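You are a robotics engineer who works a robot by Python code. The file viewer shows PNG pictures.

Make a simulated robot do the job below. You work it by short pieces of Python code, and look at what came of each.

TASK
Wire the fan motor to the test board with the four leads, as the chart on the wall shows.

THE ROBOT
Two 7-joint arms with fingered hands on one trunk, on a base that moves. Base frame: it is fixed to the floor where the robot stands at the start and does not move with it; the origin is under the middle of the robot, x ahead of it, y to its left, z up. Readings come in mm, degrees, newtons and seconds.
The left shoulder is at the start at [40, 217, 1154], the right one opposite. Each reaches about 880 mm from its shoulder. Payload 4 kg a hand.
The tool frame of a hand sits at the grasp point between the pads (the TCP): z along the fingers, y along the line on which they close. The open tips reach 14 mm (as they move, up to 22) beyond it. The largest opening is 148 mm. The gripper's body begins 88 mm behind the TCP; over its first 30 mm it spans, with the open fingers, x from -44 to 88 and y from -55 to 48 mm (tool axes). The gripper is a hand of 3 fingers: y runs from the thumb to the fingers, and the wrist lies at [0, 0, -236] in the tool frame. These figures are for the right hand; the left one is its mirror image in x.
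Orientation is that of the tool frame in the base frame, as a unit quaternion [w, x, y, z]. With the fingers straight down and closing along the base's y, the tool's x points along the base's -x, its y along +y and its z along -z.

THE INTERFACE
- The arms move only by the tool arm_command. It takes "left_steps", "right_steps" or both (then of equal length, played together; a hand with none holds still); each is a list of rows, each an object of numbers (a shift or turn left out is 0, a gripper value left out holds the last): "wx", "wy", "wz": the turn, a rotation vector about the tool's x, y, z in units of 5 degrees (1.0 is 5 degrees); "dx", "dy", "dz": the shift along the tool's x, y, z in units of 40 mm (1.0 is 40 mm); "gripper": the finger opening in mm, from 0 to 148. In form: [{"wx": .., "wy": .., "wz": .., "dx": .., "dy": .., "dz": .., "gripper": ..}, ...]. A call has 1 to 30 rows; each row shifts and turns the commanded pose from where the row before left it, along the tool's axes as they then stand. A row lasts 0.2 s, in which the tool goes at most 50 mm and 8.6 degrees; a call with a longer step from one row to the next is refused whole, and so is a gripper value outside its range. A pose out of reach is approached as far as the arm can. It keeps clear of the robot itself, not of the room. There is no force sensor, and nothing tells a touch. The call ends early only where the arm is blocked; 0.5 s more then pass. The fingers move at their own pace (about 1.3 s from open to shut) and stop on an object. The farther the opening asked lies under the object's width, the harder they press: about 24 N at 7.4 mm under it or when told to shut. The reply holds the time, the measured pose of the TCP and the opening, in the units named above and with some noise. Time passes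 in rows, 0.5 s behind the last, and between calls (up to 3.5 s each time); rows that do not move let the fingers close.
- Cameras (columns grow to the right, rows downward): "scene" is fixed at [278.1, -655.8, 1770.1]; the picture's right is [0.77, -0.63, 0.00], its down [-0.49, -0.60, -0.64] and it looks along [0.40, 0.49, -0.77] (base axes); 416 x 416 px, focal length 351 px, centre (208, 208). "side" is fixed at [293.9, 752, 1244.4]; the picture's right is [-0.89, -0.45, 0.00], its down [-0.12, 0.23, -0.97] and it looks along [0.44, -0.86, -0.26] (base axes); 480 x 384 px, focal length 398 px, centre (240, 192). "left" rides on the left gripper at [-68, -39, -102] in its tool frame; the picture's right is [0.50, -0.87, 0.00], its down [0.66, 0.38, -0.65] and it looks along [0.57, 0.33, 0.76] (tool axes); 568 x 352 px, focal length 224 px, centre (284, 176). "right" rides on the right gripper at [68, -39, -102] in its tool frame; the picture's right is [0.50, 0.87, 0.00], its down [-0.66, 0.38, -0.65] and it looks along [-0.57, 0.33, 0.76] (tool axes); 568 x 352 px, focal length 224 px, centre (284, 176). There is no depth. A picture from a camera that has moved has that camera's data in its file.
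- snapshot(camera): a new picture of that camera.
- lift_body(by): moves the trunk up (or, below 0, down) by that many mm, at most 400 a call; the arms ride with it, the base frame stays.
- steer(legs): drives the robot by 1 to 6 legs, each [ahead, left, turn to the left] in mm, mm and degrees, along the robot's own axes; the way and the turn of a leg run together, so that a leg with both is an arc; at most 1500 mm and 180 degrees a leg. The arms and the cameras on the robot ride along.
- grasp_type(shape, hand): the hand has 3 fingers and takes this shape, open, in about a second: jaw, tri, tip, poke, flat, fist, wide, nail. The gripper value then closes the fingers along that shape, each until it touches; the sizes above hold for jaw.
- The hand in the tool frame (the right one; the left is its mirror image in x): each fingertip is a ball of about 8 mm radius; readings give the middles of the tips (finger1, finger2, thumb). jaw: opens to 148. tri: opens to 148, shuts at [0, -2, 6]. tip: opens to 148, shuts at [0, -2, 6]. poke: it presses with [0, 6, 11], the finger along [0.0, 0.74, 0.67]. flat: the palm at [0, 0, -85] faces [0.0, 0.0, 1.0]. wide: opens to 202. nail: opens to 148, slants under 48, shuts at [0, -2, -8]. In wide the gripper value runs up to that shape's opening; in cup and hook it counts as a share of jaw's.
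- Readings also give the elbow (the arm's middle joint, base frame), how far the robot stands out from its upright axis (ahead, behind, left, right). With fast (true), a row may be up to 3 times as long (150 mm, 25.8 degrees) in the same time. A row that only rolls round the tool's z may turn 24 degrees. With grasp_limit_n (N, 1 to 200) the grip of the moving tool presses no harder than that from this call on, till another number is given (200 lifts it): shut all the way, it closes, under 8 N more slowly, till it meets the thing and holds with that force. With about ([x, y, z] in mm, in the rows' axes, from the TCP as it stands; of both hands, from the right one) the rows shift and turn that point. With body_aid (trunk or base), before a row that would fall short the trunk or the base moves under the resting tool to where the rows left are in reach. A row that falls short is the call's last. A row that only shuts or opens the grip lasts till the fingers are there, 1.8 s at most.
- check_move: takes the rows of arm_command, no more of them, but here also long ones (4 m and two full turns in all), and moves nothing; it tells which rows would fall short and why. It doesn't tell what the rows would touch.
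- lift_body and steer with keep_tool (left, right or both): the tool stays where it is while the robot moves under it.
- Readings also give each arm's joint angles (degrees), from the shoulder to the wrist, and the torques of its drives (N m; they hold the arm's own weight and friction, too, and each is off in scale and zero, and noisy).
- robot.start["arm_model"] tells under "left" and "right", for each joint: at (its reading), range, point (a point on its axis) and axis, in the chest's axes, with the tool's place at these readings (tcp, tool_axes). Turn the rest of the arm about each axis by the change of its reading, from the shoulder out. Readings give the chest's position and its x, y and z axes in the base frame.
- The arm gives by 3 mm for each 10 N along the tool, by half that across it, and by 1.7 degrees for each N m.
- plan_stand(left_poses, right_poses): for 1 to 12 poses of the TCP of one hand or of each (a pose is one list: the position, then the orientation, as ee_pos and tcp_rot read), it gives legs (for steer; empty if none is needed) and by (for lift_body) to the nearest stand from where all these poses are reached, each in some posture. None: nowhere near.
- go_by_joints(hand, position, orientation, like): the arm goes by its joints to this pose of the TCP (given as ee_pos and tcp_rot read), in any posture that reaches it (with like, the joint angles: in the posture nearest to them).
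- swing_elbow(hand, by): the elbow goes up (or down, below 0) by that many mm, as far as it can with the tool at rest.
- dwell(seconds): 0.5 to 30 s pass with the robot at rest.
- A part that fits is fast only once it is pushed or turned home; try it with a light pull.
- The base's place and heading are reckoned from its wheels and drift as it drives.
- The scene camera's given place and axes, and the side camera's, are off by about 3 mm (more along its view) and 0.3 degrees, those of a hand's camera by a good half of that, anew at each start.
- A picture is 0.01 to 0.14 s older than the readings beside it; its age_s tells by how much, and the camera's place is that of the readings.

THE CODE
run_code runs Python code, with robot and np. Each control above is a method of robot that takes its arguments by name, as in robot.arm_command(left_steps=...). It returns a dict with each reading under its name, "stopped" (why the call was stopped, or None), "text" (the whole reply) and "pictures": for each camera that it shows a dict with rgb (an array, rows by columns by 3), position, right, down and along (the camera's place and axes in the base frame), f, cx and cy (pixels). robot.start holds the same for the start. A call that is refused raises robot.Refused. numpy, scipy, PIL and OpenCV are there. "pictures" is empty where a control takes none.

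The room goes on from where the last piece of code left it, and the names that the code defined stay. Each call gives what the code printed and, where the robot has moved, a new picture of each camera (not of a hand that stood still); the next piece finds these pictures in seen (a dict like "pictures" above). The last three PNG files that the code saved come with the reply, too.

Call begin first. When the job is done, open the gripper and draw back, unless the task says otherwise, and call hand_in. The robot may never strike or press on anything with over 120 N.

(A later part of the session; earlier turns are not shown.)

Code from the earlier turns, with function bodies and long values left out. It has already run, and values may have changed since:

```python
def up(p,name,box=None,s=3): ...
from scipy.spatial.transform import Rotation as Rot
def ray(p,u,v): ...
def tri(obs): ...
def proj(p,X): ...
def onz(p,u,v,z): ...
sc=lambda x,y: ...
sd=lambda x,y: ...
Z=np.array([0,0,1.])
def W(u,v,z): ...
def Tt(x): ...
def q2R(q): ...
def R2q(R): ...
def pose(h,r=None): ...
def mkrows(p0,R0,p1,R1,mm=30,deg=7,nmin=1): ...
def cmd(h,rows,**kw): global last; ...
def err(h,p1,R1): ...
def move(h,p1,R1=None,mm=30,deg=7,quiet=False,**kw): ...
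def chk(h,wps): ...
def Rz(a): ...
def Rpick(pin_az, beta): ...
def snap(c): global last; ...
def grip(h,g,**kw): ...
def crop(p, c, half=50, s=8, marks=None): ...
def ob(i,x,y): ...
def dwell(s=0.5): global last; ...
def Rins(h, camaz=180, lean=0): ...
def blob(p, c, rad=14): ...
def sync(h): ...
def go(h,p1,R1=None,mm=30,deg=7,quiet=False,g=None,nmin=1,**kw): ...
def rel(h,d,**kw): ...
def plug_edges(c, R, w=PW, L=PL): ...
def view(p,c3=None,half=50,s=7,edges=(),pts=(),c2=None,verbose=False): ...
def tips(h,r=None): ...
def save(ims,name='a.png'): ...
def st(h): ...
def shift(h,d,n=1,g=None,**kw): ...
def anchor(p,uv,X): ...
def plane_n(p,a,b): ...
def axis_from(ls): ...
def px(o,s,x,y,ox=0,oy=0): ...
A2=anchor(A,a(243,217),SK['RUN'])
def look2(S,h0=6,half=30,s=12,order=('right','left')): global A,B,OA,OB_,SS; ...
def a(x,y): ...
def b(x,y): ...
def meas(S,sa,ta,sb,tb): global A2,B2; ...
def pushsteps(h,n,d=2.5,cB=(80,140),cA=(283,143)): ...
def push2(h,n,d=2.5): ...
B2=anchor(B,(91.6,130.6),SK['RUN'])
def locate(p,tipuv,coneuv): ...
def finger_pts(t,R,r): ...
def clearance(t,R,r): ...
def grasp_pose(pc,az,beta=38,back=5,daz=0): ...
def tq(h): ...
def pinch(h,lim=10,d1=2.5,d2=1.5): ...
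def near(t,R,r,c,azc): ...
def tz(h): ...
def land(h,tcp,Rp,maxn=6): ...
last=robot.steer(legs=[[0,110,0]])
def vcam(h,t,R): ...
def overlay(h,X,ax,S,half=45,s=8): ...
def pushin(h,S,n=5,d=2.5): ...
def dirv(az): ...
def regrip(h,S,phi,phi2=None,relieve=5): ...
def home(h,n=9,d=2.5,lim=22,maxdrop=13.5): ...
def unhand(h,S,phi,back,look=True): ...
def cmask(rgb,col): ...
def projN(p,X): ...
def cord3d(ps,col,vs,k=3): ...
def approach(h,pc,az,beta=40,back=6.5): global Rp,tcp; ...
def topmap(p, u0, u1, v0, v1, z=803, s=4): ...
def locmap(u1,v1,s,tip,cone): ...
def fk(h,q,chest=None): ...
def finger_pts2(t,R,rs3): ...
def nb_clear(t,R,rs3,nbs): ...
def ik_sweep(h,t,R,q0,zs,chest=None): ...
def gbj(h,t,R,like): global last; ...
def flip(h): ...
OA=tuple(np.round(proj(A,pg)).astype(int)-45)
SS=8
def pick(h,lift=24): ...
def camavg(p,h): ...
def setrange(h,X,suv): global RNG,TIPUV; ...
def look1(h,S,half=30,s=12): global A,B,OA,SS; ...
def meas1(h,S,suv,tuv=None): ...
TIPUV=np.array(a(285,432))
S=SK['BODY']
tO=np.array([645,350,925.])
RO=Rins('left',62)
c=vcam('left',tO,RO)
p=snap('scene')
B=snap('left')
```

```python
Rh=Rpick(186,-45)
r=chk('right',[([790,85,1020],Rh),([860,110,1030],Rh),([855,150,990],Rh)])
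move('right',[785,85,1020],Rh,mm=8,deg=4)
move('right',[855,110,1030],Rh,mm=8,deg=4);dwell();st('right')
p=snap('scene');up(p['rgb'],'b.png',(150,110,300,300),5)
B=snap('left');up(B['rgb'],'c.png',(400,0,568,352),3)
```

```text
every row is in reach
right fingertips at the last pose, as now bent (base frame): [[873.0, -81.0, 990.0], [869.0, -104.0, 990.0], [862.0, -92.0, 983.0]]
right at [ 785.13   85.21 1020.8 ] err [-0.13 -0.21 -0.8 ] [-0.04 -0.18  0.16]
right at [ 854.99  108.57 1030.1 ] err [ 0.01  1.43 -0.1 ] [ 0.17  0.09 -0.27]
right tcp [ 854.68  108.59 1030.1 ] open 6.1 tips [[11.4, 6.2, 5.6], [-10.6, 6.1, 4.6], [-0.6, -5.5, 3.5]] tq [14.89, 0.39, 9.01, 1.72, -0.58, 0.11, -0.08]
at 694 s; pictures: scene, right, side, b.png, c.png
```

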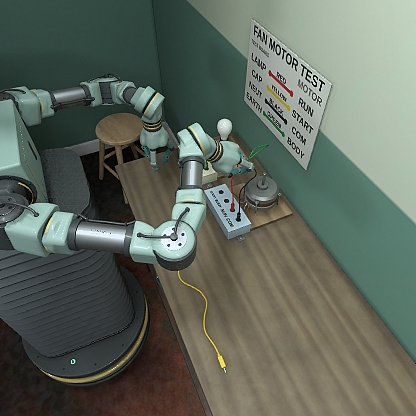

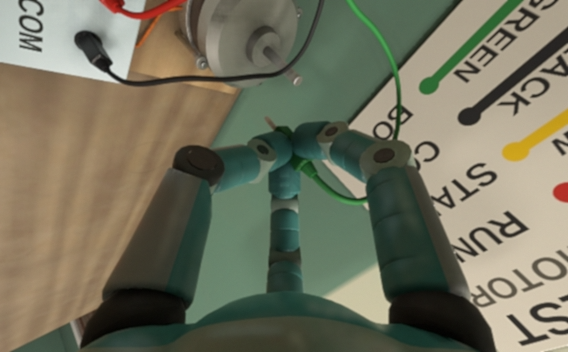

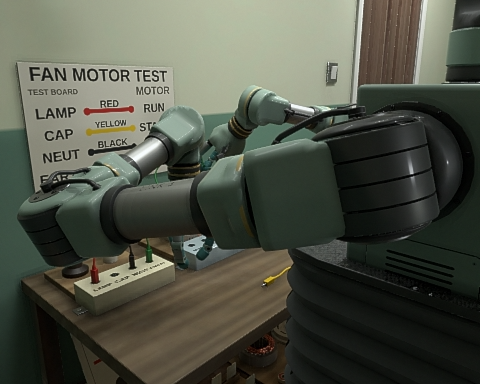

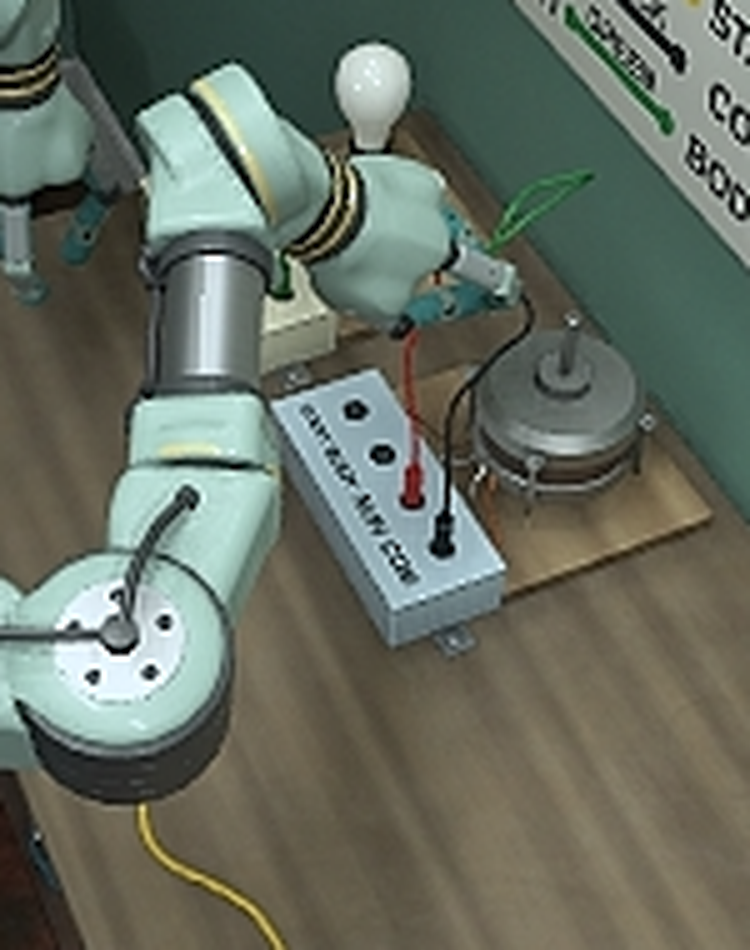

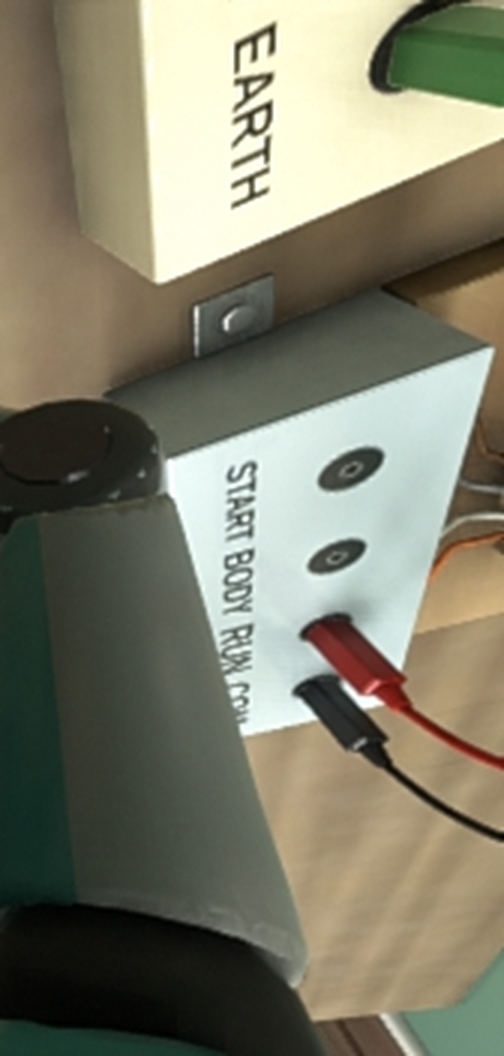

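```python
for z in (920,950,980):print([onz(p,150+x/5,110+y/5,z).round(0) for x,y in((415,430),(412,370),(425,310),(438,260),(400,228),(310,208))])
move('right',[860,185,1020],Rh,mm=8,deg=4);dwell();st('right')
p=snap('scene');up(p['rgb'],'b.png',(150,110,300,300),5)
B=snap('left');up(B['rgb'],'c.png',(400,0,568,352),3)
```

```text
[array([819., 105., 920.]), array([840., 153., 920.]), array([873., 201., 920.]), array([903., 242., 920.]), array([893., 283., 920.]), array([842., 328., 920.])]
[array([806.,  81., 950.]), array([826., 128., 950.]), array([858., 174., 950.]), array([887., 214., 950.]), array([877., 253., 950.]), array([828., 297., 950.])]
[array([792.,  58., 980.]), array([812., 103., 980.]), array([843., 148., 980.]), array([871., 186., 980.]), array([862., 224., 980.]), array([814., 266., 980.])]
right at [ 861.03  187.29 1019.1 ] err [-1.03 -2.29  0.9 ] [-0.03  0.19  0.37]
right tcp [ 860.81  187.33 1019.2 ] open 6.1 tips [[11.4, 6.2, 5.6], [-11.3, 5.2, 4.6], [-0.6, -5.5, 3.5]] tq [15.95, 0.18, 9.0, 1.89, -0.61, 0.09, -0.1]
at 697 s; pictures: scene, right, side, b.png, c.png
```

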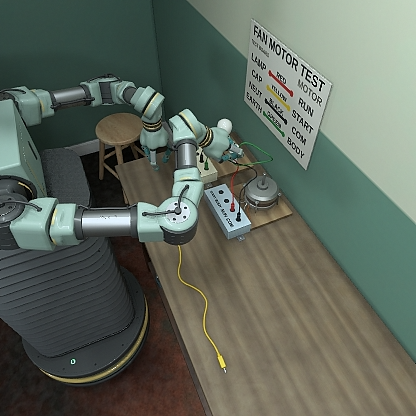

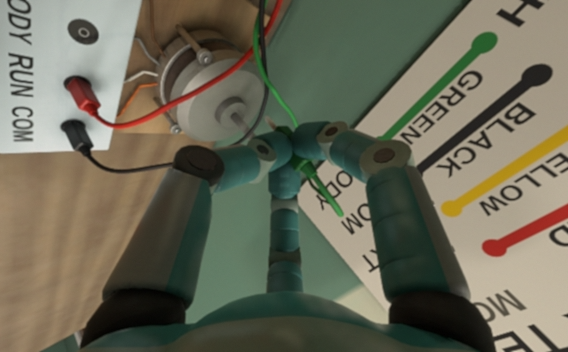

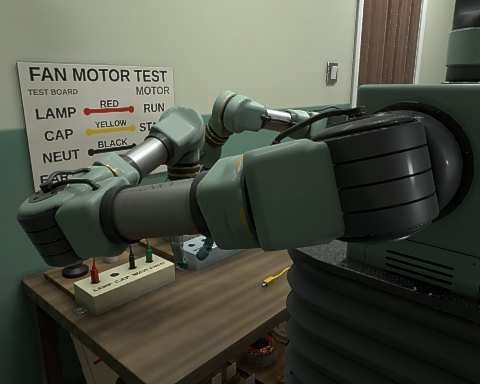

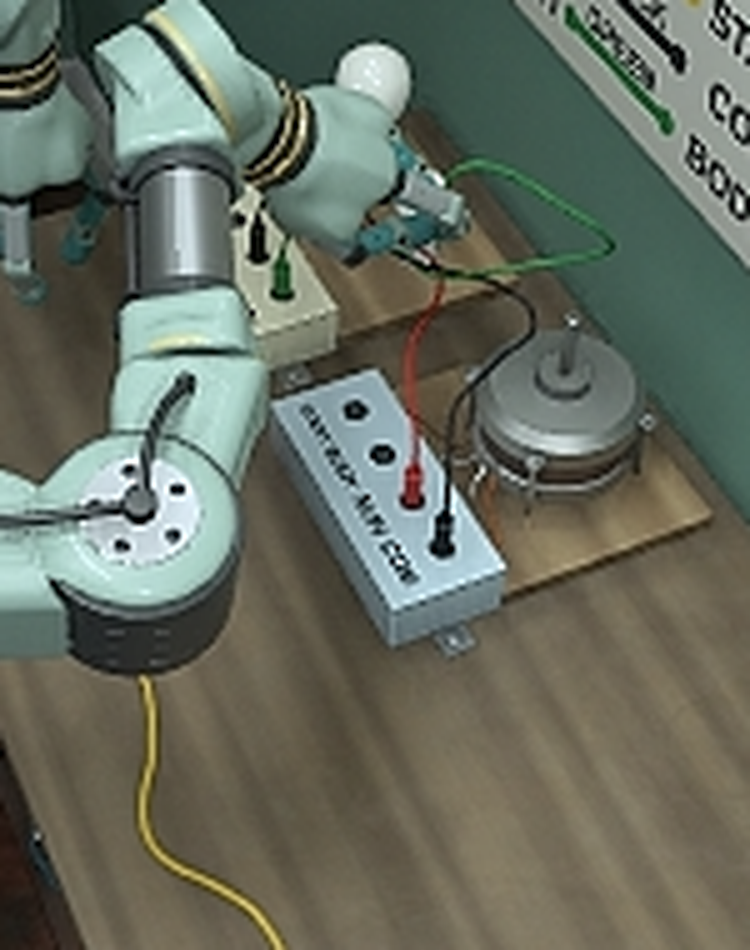

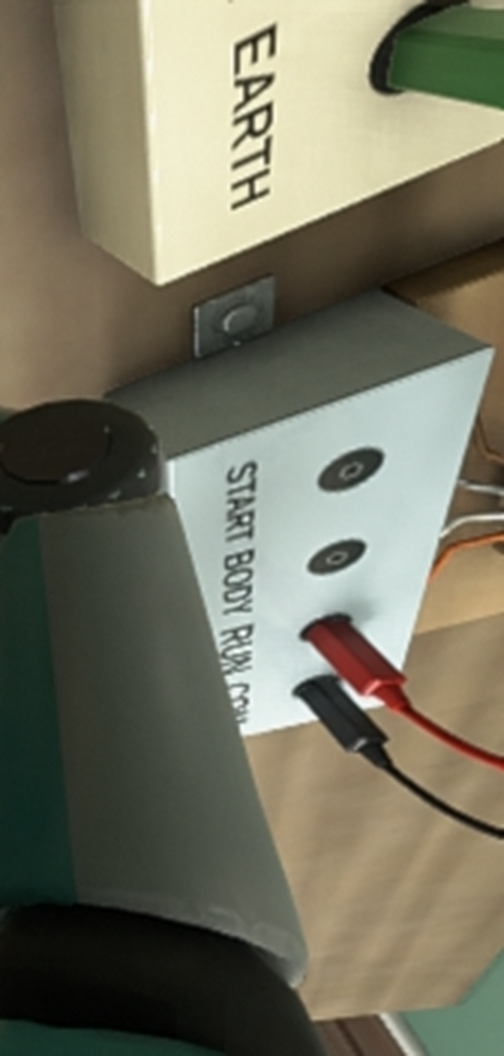

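```python
Rh=Rpick(182,-45)
move('right',[800,175,995],Rh,mm=8,deg=4)
move('right',[778,160,925],Rh,mm=8,deg=4)
tt=np.array([2,-15,36.])
move('right',S+[0,0,16]-Rh@tt,Rh,mm=6,deg=4)
look2(S,12,30,12,('right','left'));st('right')
```

```text
right at [799.04 172.74 994.6 ] err [0.96 2.26 0.4 ] [-0.09 -0.14 -0.16]
right at [777.94 159.61 926.4 ] err [ 0.06  0.39 -1.4 ] [-0.12 -0.11 -0.07]
right at [805.73 147.61 895.2 ] err [-0.4  -0.82 -0.14] [ 0.18  0.12 -0.02]
origin 229 86 scale 12
origin 484 165 scale 12
right tcp [805.59 147.36 894.8 ] open 6.1 tips [[11.4, 6.2, 5.6], [-11.3, 5.2, 4.6], [-0.6, -5.5, 3.5]] tq [14.35, 0.59, 8.76, 2.59, -0.66, -0.05, -0.07]
at 704 s; pictures: scene, right, side, a.png
```

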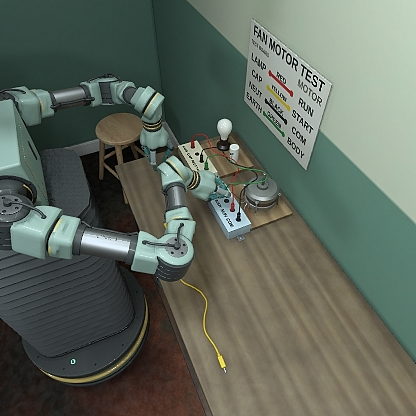

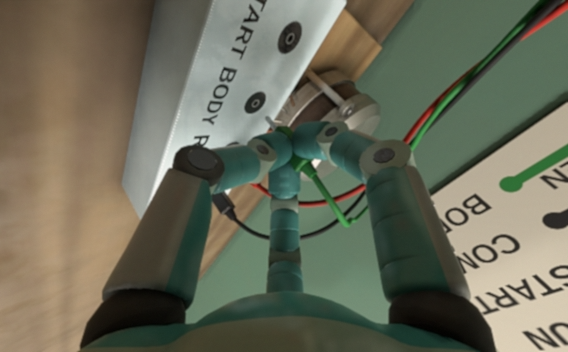

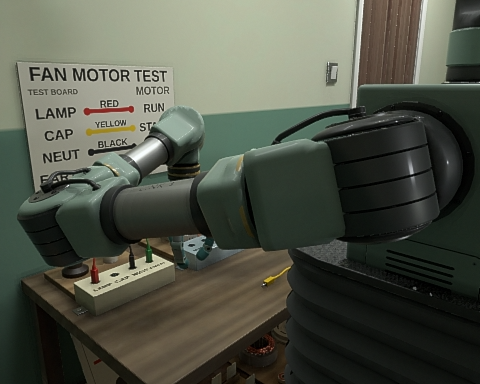

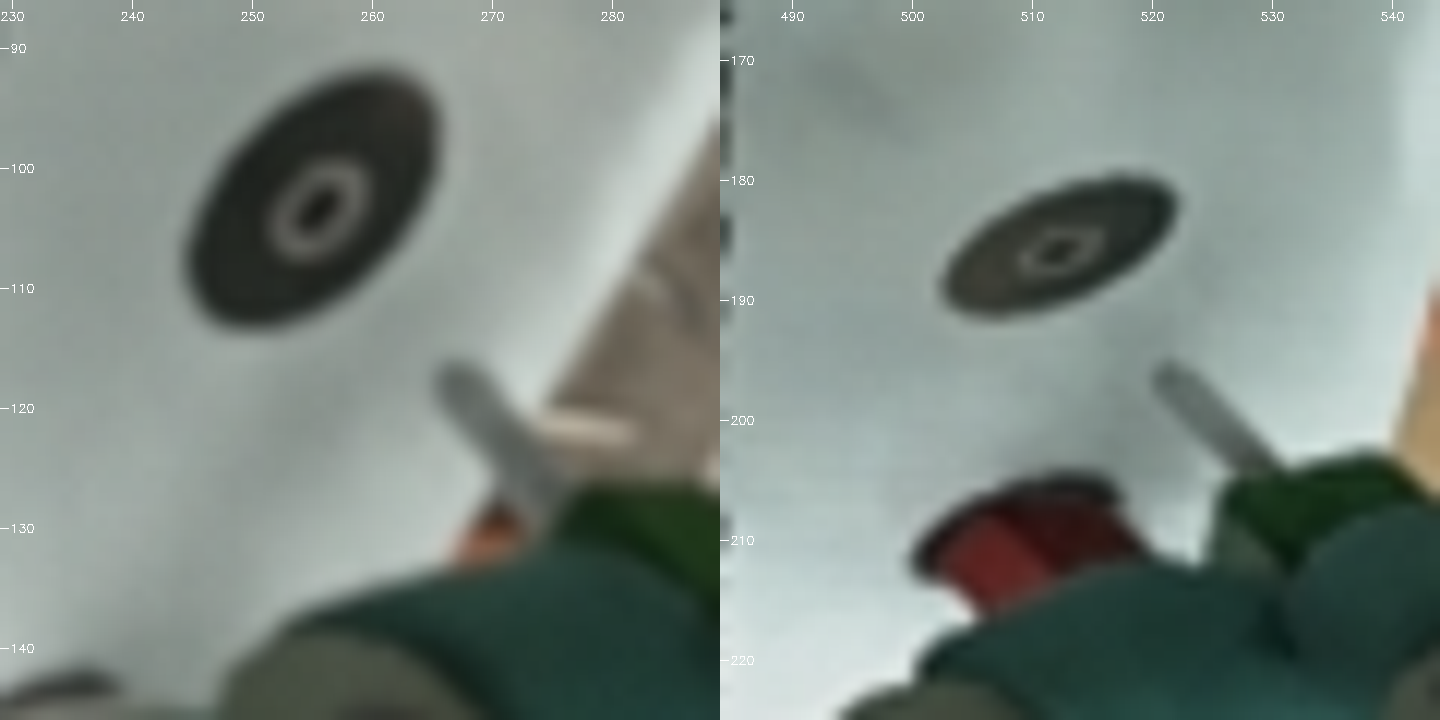

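```python
d=meas(S,(320,210),(452,372),(1061,252),(1162,370));X=S+d
ax,e=axis_from([(A2,a(452,372),a(555,515)),(B2,b(1162,370),b(1268,470))]);print(ax,e)
tt=setrange('right',X,a(320,210))
overlay('right',X,ax,S)
```

```text
tip-socket [-1.82  0.26 14.52] [0.0, 0.0]
[-0.06  0.15 -0.99] [0. 0.]
range 153.2768774355306 pix [266.61 116.89] tool tip [  3.66 -15.27  34.83] axis [ 0.15 -0.74  0.66]
tool frame tip [  4.4  -13.73  36.08] [ 0.15 -0.74  0.66]
origin 248 108 scale 8
origin 502 175 scale 8
at 704 s; pictures: a.png
```

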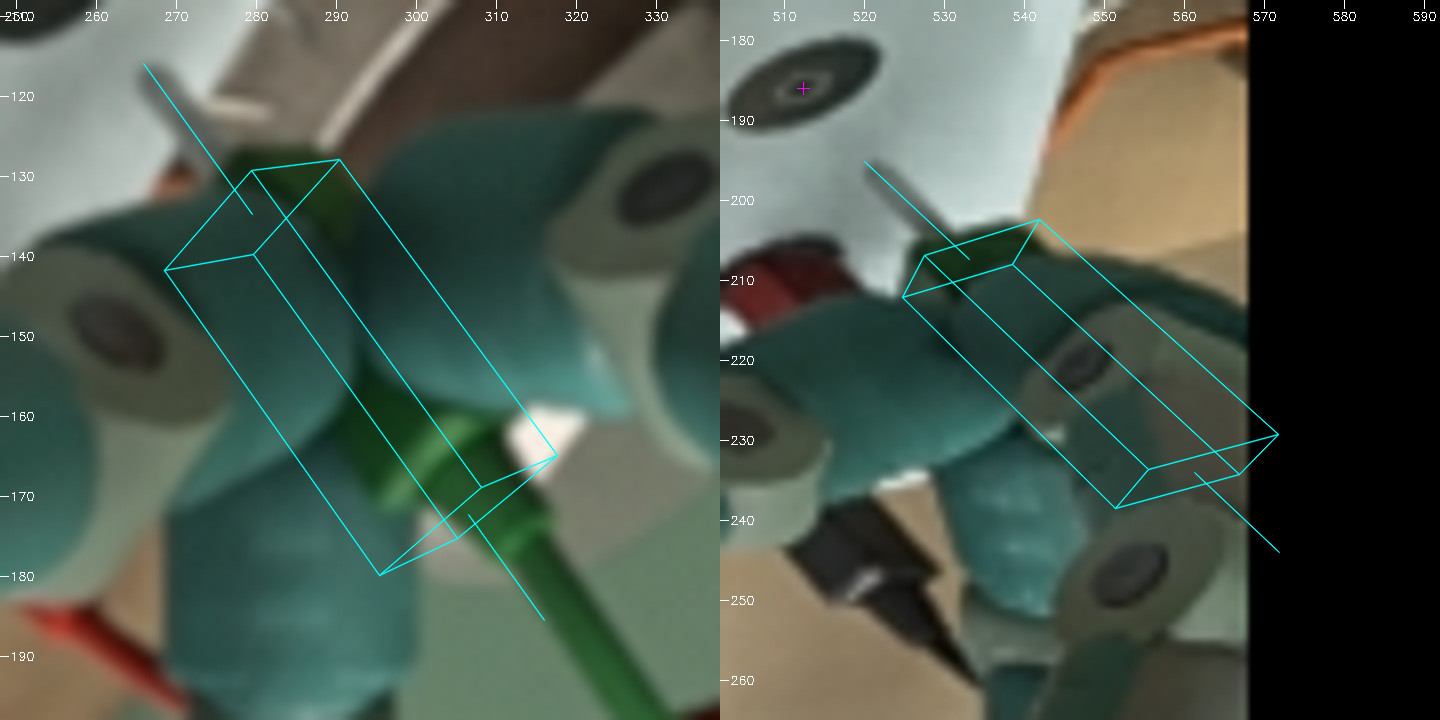

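```python
def axlen(p,X,uv,L):
    o,dd=ray(p,*uv);w=X-o;bb=w@dd;disc=L*L-(w@w-bb*bb)
    out=[]
    for sg in(1,-1):
        Y=o+dd*(bb+sg*np.sqrt(max(disc,0)));out.append((X-Y)/L)
    return out
print(axlen(A2,X,(304.9,165.7),44),axlen(A2,X,(314.2,175.5),54))
print(axlen(A2,X,(304.9,165.7),42),axlen(A2,X,(314.2,175.5),52))
```

```text
[array([-0.52,  0.35, -0.78]), array([ 0.13, -0.01, -0.99])] [array([-0.51,  0.32, -0.8 ]), array([ 0.2 , -0.06, -0.98])]
[array([-0.42,  0.3 , -0.85]), array([ 0.01,  0.06, -1.  ])] [array([-0.44,  0.29, -0.85]), array([ 0.12, -0.01, -0.99])]
at 704 s; pictures: none, as the robot has not moved
```

```python
def straighten(h,X,ax,Xnew):
    t,R=pose(h);ax=np.array(ax,float);ax/=np.linalg.norm(ax);c=np.cross(ax,-Z);Q=Rot.from_rotvec(c).as_matrix()
    move(h,Xnew+Q@(t-X),Q@R,mm=4,deg=2)
straighten('right',X,[0.02,0.05,-1],S+[0,0,4.5])
look2(S,3,30,12,('right','left'));st('right')
```

```text
right at [808.84 149.44 886.2 ] err [-0.69 -0.47 -1.11] [ 0.11 -0.48  0.34]
origin 229 85 scale 12
origin 478 159 scale 12
right tcp [808.95 149.78 886.2 ] open 6.1 tips [[11.4, 6.2, 5.6], [-11.3, 5.2, 4.6], [-0.6, -5.5, 3.5]] tq [14.41, 0.12, 8.8, 2.43, -0.67, -0.09, -0.08]
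at 706 s; pictures: scene, right, side, a.png
```

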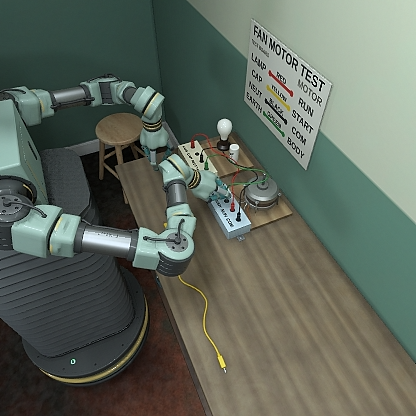

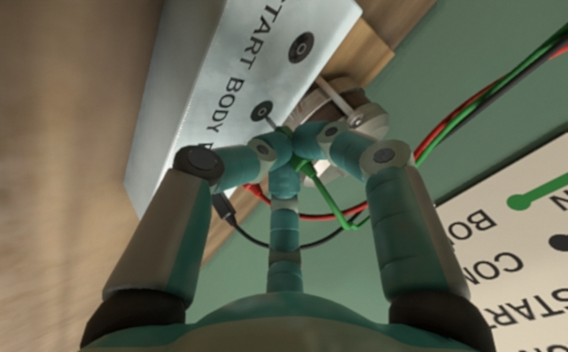

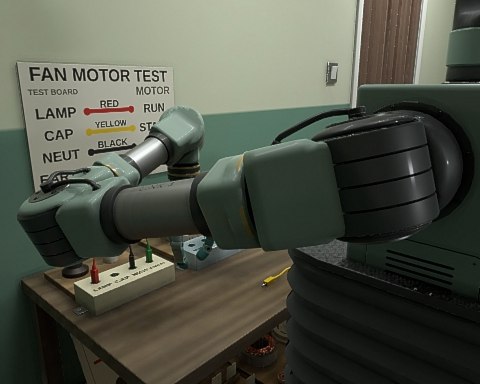

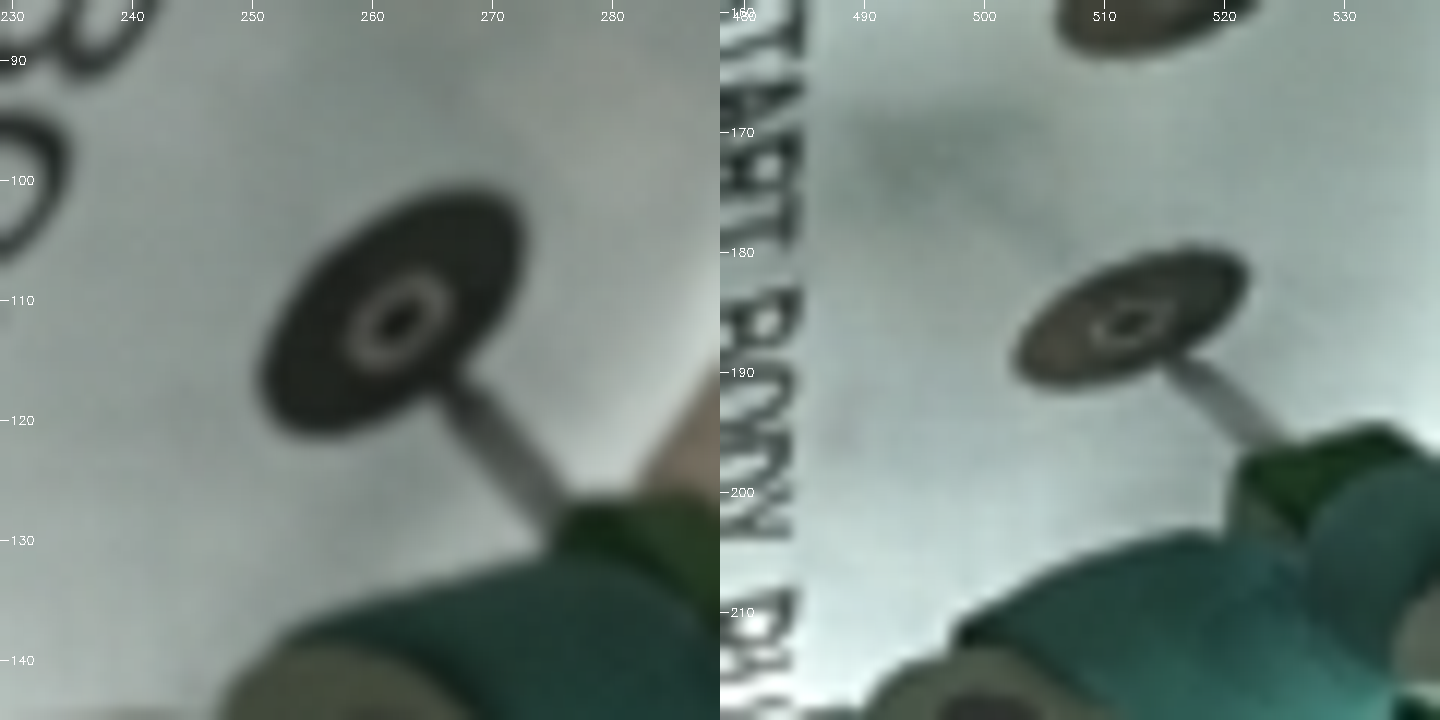

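```python
d1=meas1('right',S,(399,321))
tp=(TIPUV-OA)*SS
d2=meas(S,(399,321),tuple(tp),(1132,323),(1166,364))
d=(d1+d2)/2;print(d)
if np.hypot(*d[:2])<2.5:
    shift('right',[-d[0],-d[1],-1],1); shift('right',[0,0,-d[2]-1.5],3)
    look1('right',S);st('right')
```

```text
tip-socket [-0.73  0.6   5.7 ] tip pixel in crop [451.32 382.73]
tip-socket [-1.06  0.8   5.77] [0.1, 0.1]
[-0.89  0.7   5.74]
right tcp [809.06 149.4  884.8 ] open 6.1 tips [[11.4, 6.2, 5.6], [-11.3, 5.2, 4.6], [-0.6, -5.5, 3.5]] tq [14.1, 0.53, 8.6, 2.32, -0.73, 0.0, -0.12]
right tcp [810.49 148.76 877.9 ] open 6.2 tips [[11.4, 6.2, 5.6], [-11.3, 5.2, 4.6], [0.0, -3.7, 3.7]] tq [12.97, 0.16, 7.66, 1.88, -0.46, -0.03, -0.09]
origin 235 90 scale 12
origin 482 162 scale 12
right tcp [810.05 148.85 877.6 ] open 5.1 tips [[11.4, 6.2, 5.6], [-10.7, 5.8, 4.8], [0.4, -4.0, 4.8]] tq [13.32, 0.33, 7.68, 2.03, -0.36, -0.05, -0.1]
at 708 s; pictures: scene, right, side, a.png
```

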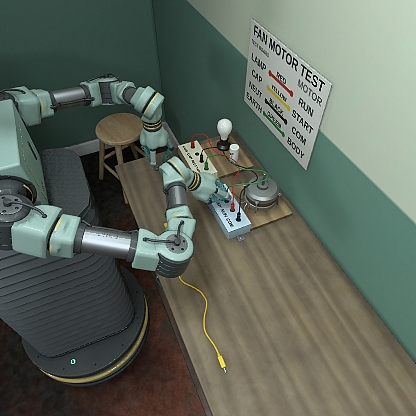

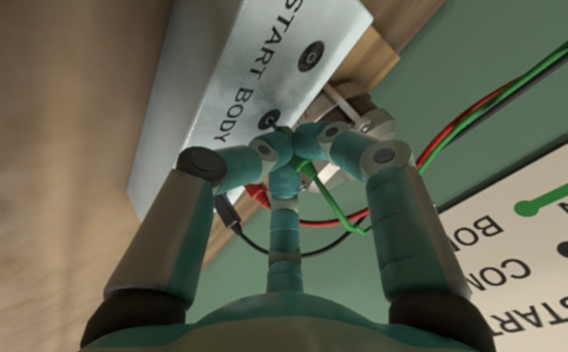

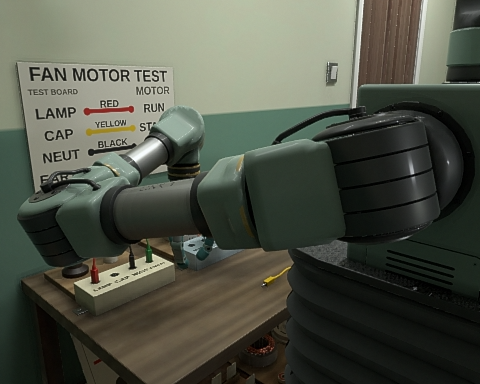

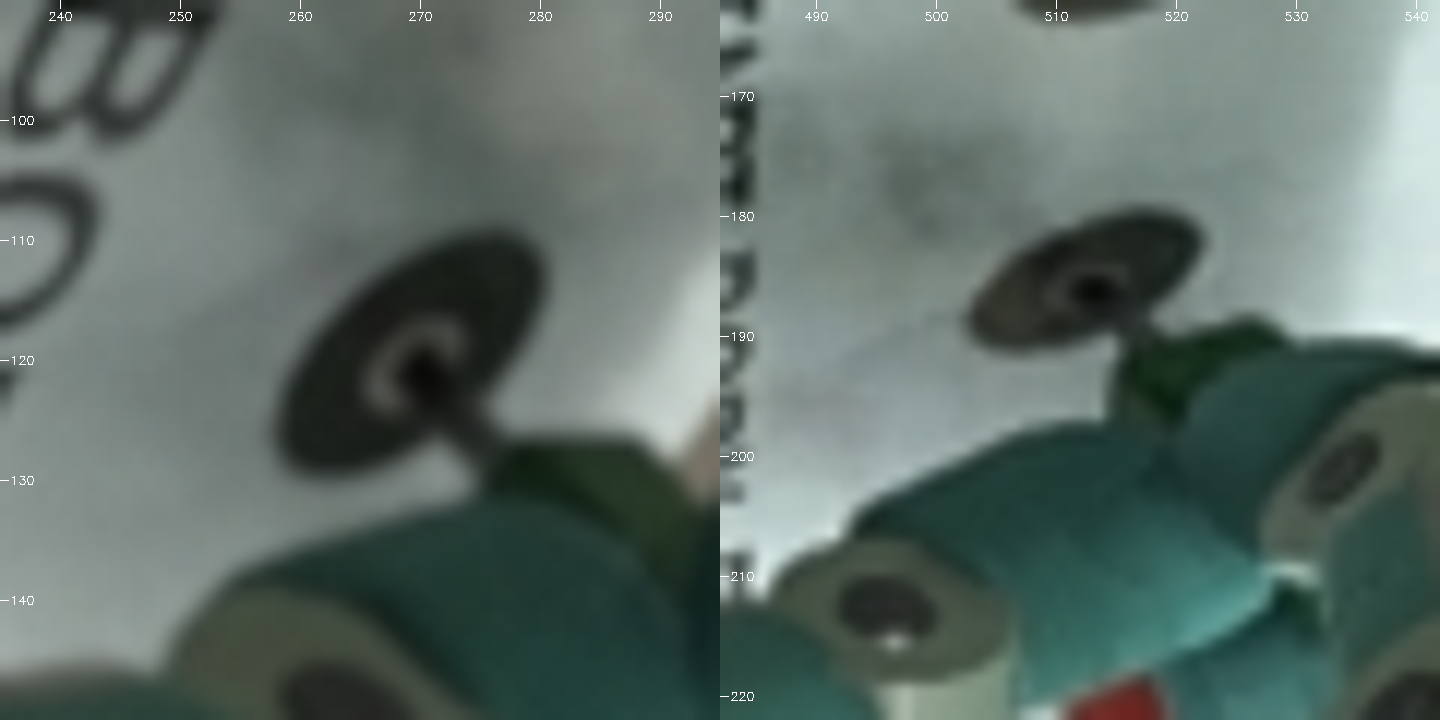

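```python
pushin('right',S,5);st('right')
```

```text
right tcp [808.65 148.65 876.4 ] open 4.4 tips [[12.0, 6.8, 5.5], [-10.7, 5.8, 4.8], [-0.2, -3.4, 3.5]] tq [12.31, 0.98, 7.05, 2.24, -0.3, -0.04, -0.04]
right tcp [809.63 149.97 873.4 ] open 4.4 tips [[12.0, 6.8, 5.5], [-10.7, 5.8, 4.8], [-0.2, -3.4, 3.5]] tq [12.74, 0.38, 7.41, 1.76, -0.34, -0.03, -0.13]
origin 244 105 scale 6
origin 479 159 scale 6
right tcp [808.91 147.38 872.  ] open 4.4 tips [[12.0, 6.8, 5.5], [-10.7, 5.8, 4.8], [-0.2, -3.4, 3.5]] tq [11.67, 0.99, 6.71, 1.38, -0.05, 0.06, -0.16]
right tcp [807.54 149.27 872.  ] open 4.3 tips [[12.0, 6.8, 5.5], [-10.7, 5.8, 4.8], [0.3, -3.2, 4.1]] tq [10.21, 1.22, 5.59, 1.84, 0.38, 0.21, -0.07]
origin 244 105 scale 6
origin 478 158 scale 6
right tcp [808.68 149.28 869.4 ] open 4.4 tips [[12.0, 6.8, 5.5], [-10.6, 6.9, 4.5], [0.3, -3.2, 4.1]] tq [9.3, 0.19, 4.6, 1.21, 0.77, 0.38, -0.06]
origin 244 105 scale 6
origin 478 158 scale 6
right tcp [808.68 149.28 869.4 ] open 4.4 tips [[12.0, 6.8, 5.5], [-10.6, 6.9, 4.5], [0.3, -3.2, 4.1]] tq [9.3, 0.19, 4.6, 1.21, 0.77, 0.38, -0.06]
at 711 s; pictures: scene, right, side, a.png
```

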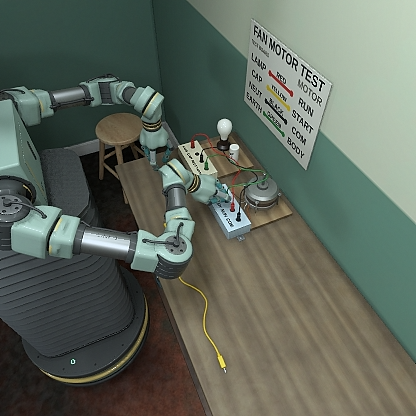

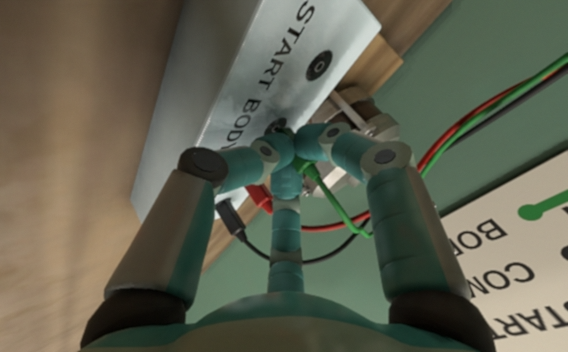

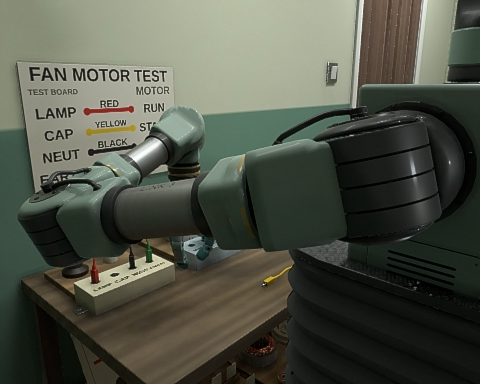

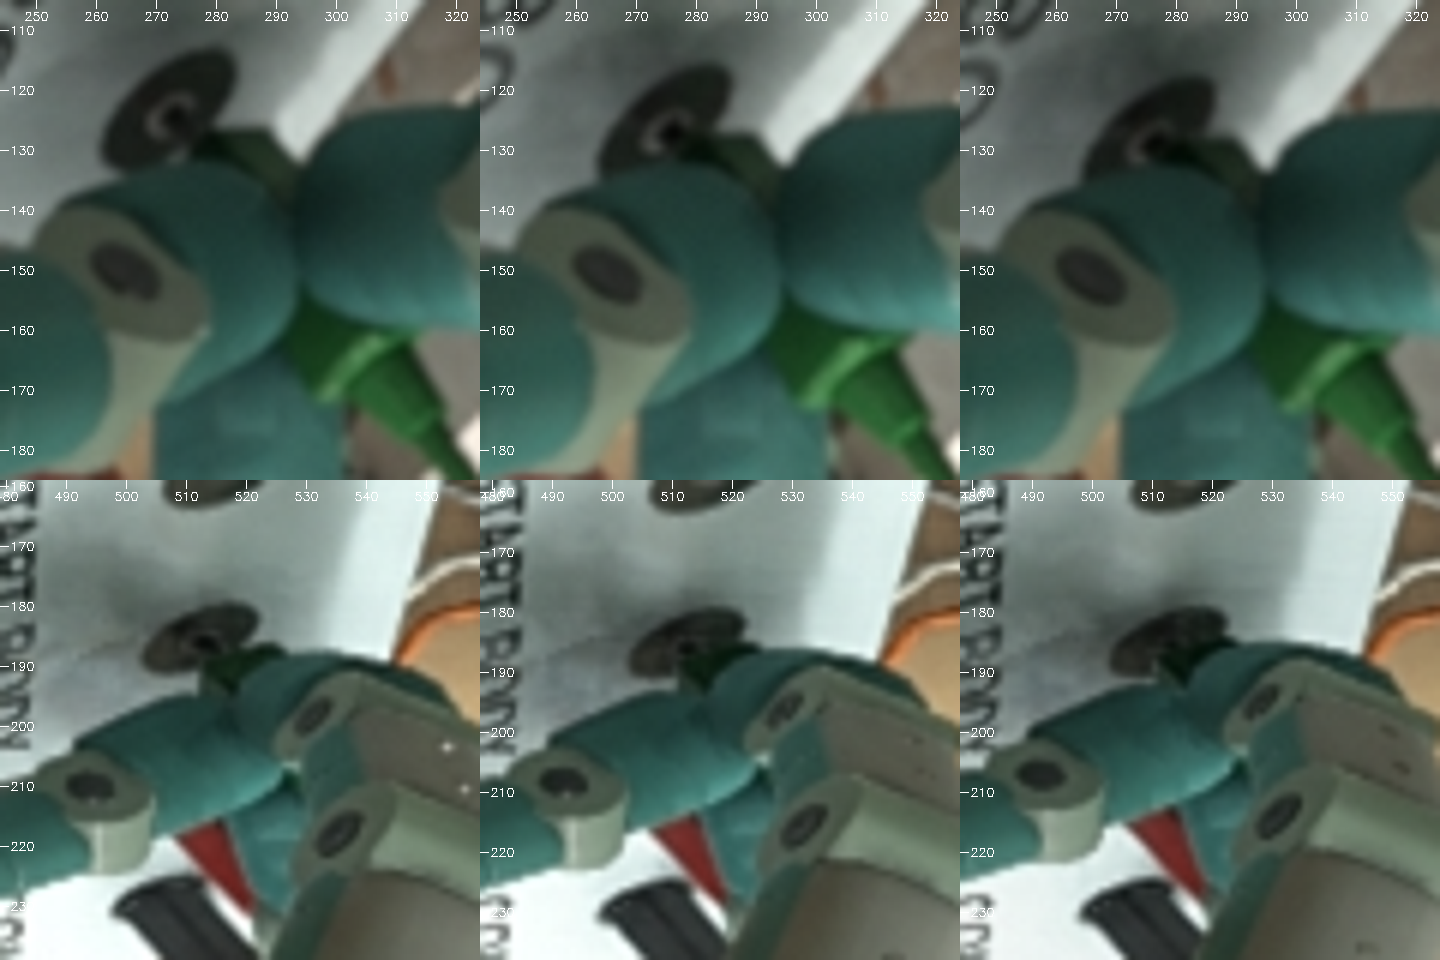

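```python
regrip('right',S,182)
```

```text
right tcp [808.71 149.19 869.9 ] open 4.3 tips [[12.0, 6.8, 5.5], [-10.6, 6.9, 4.5], [0.3, -3.2, 4.1]] tq [12.37, 0.61, 6.84, 2.23, 0.21, 0.1, -0.04]
right open 13.7 [[14.1, 7.7, 5.2], [-13.2, 8.0, 6.0], [-0.1, -13.2, 6.3]]
right tcp [806.84 148.45 879.2 ] open 14.4 tips [[14.1, 7.7, 5.2], [-13.9, 8.5, 5.7], [0.7, -15.3, 6.4]] tq [14.78, 0.57, 8.83, 2.68, -0.55, -0.14, -0.04]
right open 28.6 [[20.4, 12.0, 6.0], [-18.8, 10.8, 6.0], [-0.4, -23.2, 6.1]]
right at [816.19 150.29 887.1 ] err [-0.09 -1.13 -0.1 ] [-0.33  0.28 -0.2 ]
right at [817.16 146.93 880.6 ] err [0.95 2.3  0.4 ] [0.32 0.05 0.38]
right at [817.75 148.14 875.5 ] err [0.36 1.09 0.5 ] [ 0.41 -0.02 -0.19]
origin 239 100 scale 8
at 720 s; pictures: scene, right, side, b.png, a.png
```

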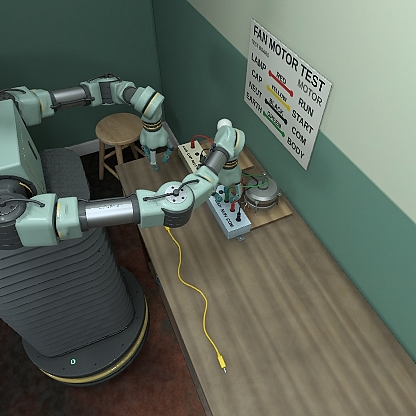

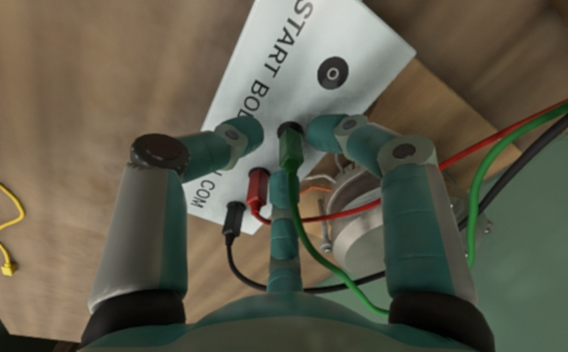

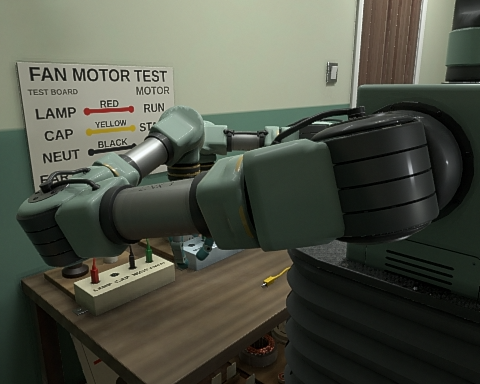

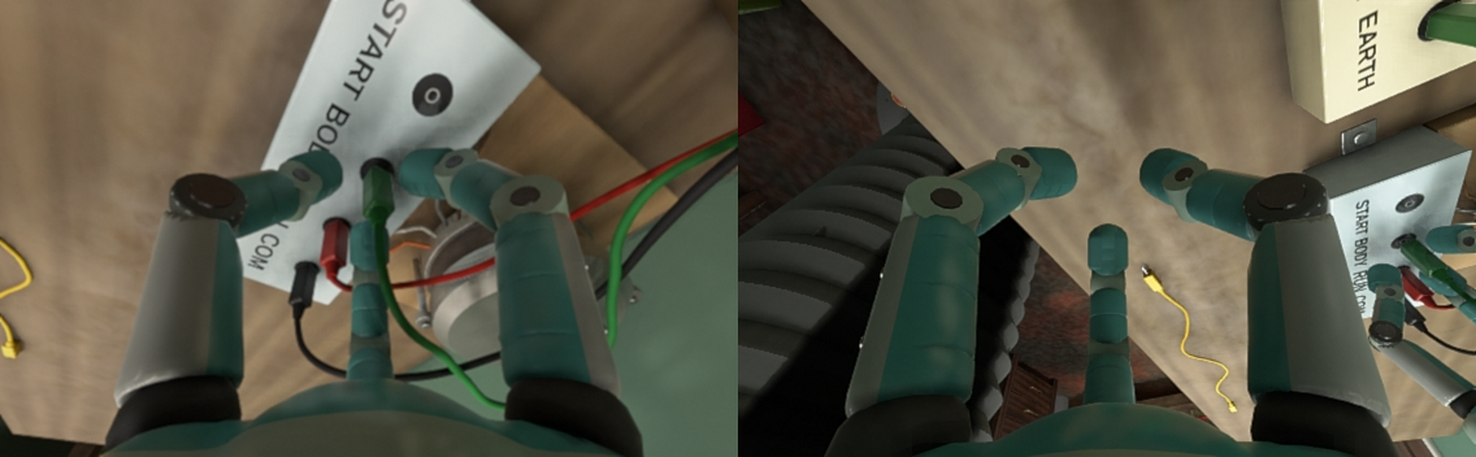

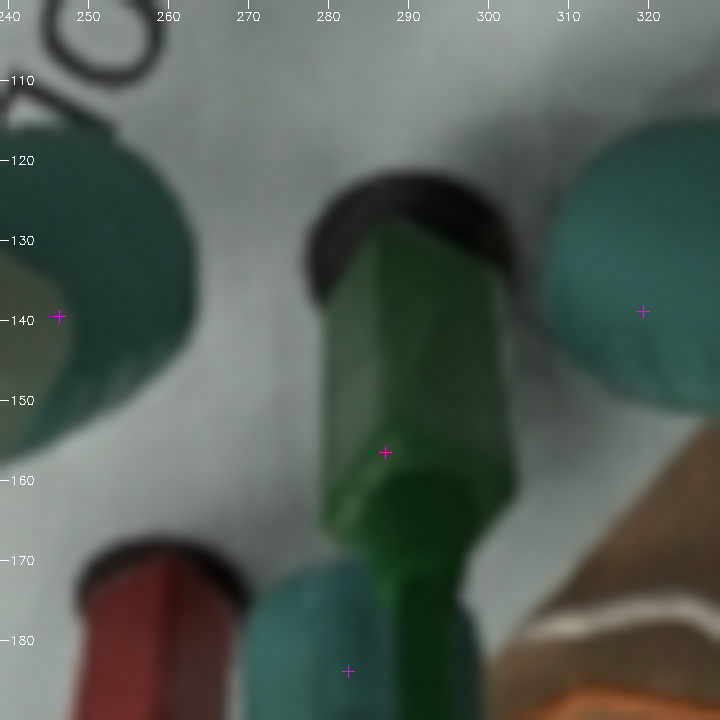

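```python
t,R=pose('right');shift('right',R@np.array([0.5,0.87,0])*1.5,1);dwell()
back=home('right',11,maxdrop=14.5);print(back)
```

```text
right tcp [819.96 148.77 874.3 ] open 29.3 tips [[20.4, 12.0, 6.0], [-19.3, 10.9, 5.5], [-0.4, -23.2, 6.1]] tq [17.33, -0.39, 6.77, 1.83, -0.11, 0.07, -0.09]
right tcp [820.24 148.86 874.1 ] open 7.2 tips [[11.5, 3.6, 4.7], [-10.8, 4.9, 5.4], [0.1, -7.7, 4.6]] tq [19.22, -0.12, 8.14, 2.41, -0.01, 0.16, -0.04]
travel,torque drop [(-0.5, 3.0), (0.3, 5.0), (0.7, 6.6), (2.2, 8.1), (5.8, 7.1), (6.0, 8.6), (5.3, 10.4), (5.6, 11.7), (6.8, 14.2), (6.6, 14.9)]
right tcp [817.63 148.52 867.5 ] open 9.0 tips [[9.2, 2.7, 4.4], [-10.9, 3.6, 4.1], [0.1, -8.0, 4.4]] tq [4.3, -0.85, 0.71, 0.43, -0.59, 0.9, -0.11]
18.4
at 731 s; pictures: scene, right, side, a.png
```

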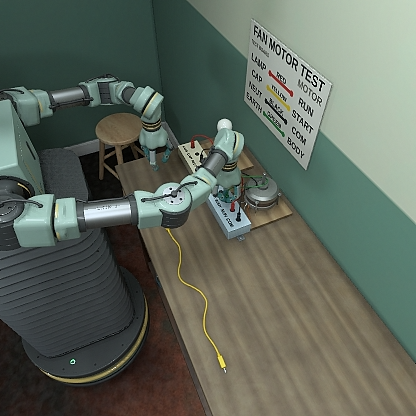

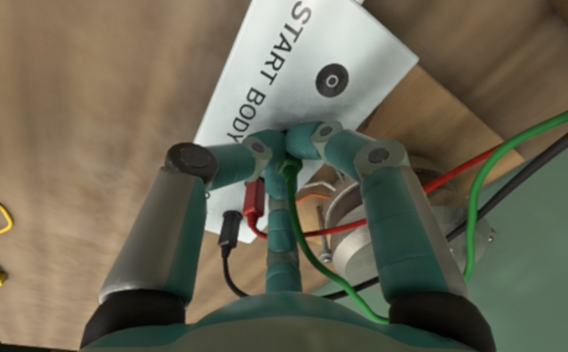

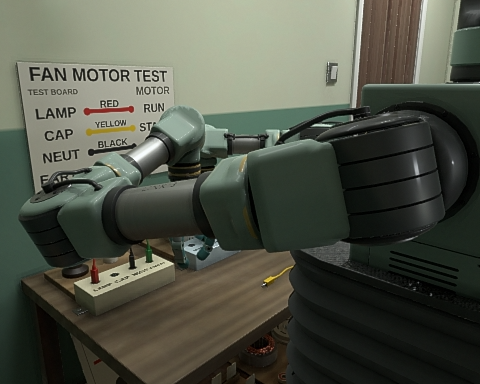

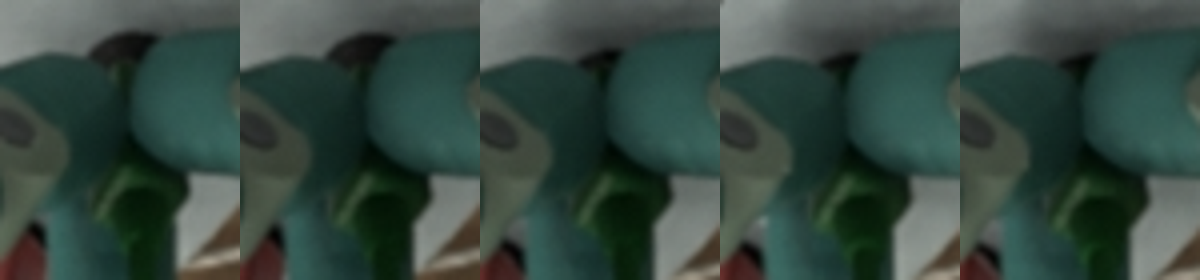

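```python
unhand('right',S,182,back-2)
```

```text
right tcp [819.17 149.69 868.6 ] open 8.4 tips [[10.3, 2.8, 4.7], [-11.4, 4.0, 4.6], [0.1, -8.0, 4.4]] tq [17.44, 0.11, 6.15, 1.85, -0.18, 0.19, -0.07]
right open 34.3 [[21.2, 13.1, 5.6], [-23.3, 13.9, 6.0], [0.6, -23.7, 5.8]]
right tcp [818.77 150.   875.6 ] open 31.1 tips [[21.1, 12.0, 5.9], [-19.9, 11.8, 5.8], [0.6, -23.7, 5.8]] tq [18.42, 0.29, 7.03, 1.75, -0.17, -0.08, -0.14]
right at [815.11 148.63 888.9 ] err [1.   0.53 0.1 ] [ 0.31 -0.26 -0.04]
right at [802.85 150.01 884.8 ] err [-0.74 -1.34  0.2 ] [-0.42 -0.16 -0.16]
origin 229 84 scale 8
origin 470 148 scale 8
at 738 s; pictures: scene, right, side, a.png
```

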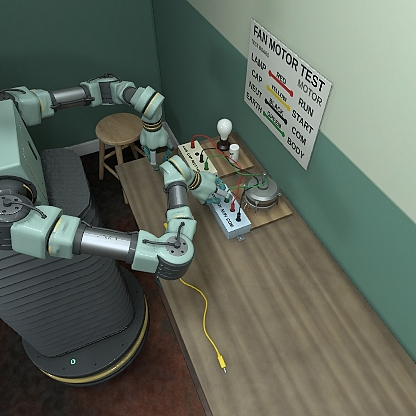

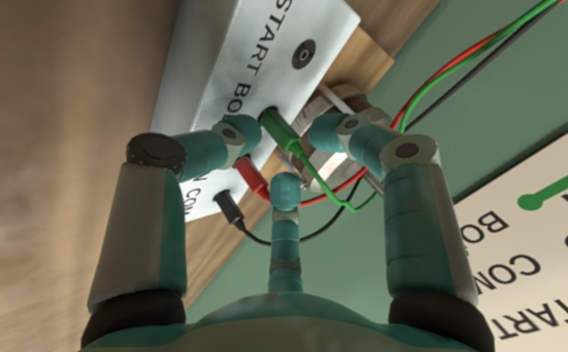

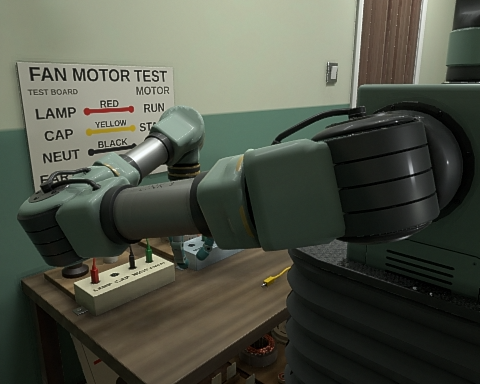

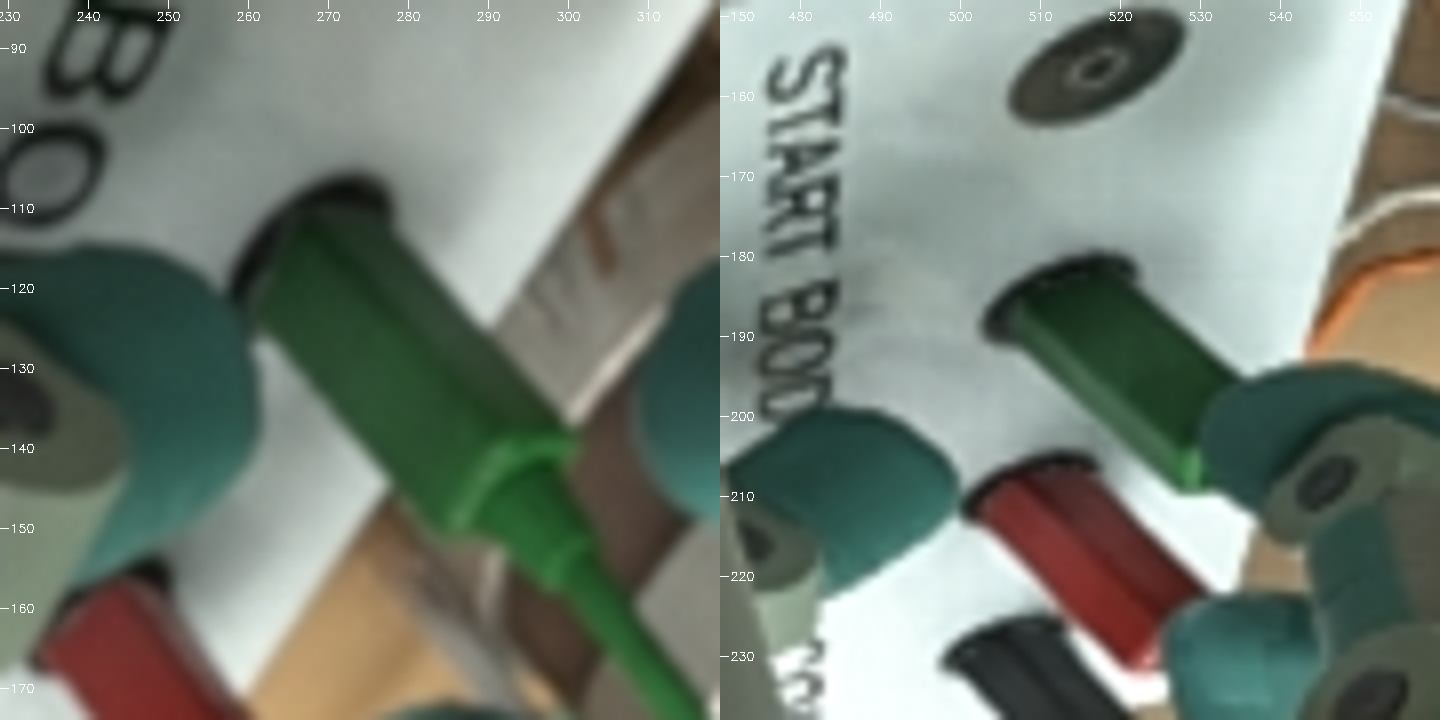

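```python
t,R=pose('right')
move('right',t+dirv(180)*35+[0,0,12],R,mm=8)
move('right',t+dirv(180)*80+[0,-10,45],R,mm=10)
r=chk('right',[([700,-60,950],Rpick(230,0)),([690,-250,960],Rpick(270,0))])
move('right',[700,-60,950],Rpick(230,0),mm=20,deg=8)
move('right',[690,-250,960],Rpick(270,0),mm=20,deg=8);dwell()
p=snap('scene');up(p['rgb'],'b.png',(140,110,300,390),3.6)
B=snap('left');save([topmap(B,520,680,60,220,805,4)])
```

```text
right at [767.88 150.07 898.4 ] err [-0.06  0.03 -1.6 ] [0. 0. 0.]
right at [723.02 138.56 929.3 ] err [-0.19  1.55  0.5 ] [ 0.36  0.5  -0.  ]
every row is in reach
right fingertips at the last pose, as now bent (base frame): [[577.0, -411.0, 953.0], [618.0, -423.0, 953.0], [587.0, -452.0, 953.0]]
right at [700.35 -57.38 948.9 ] err [-0.35 -2.62  1.1 ] [-0.38 -0.15 -0.15]
right at [ 689.23 -251.15  960.2 ] err [ 0.77  1.15 -0.2 ] [ 0.47 -0.05  0.21]
at 748 s; pictures: scene, right, side, b.png, a.png
```

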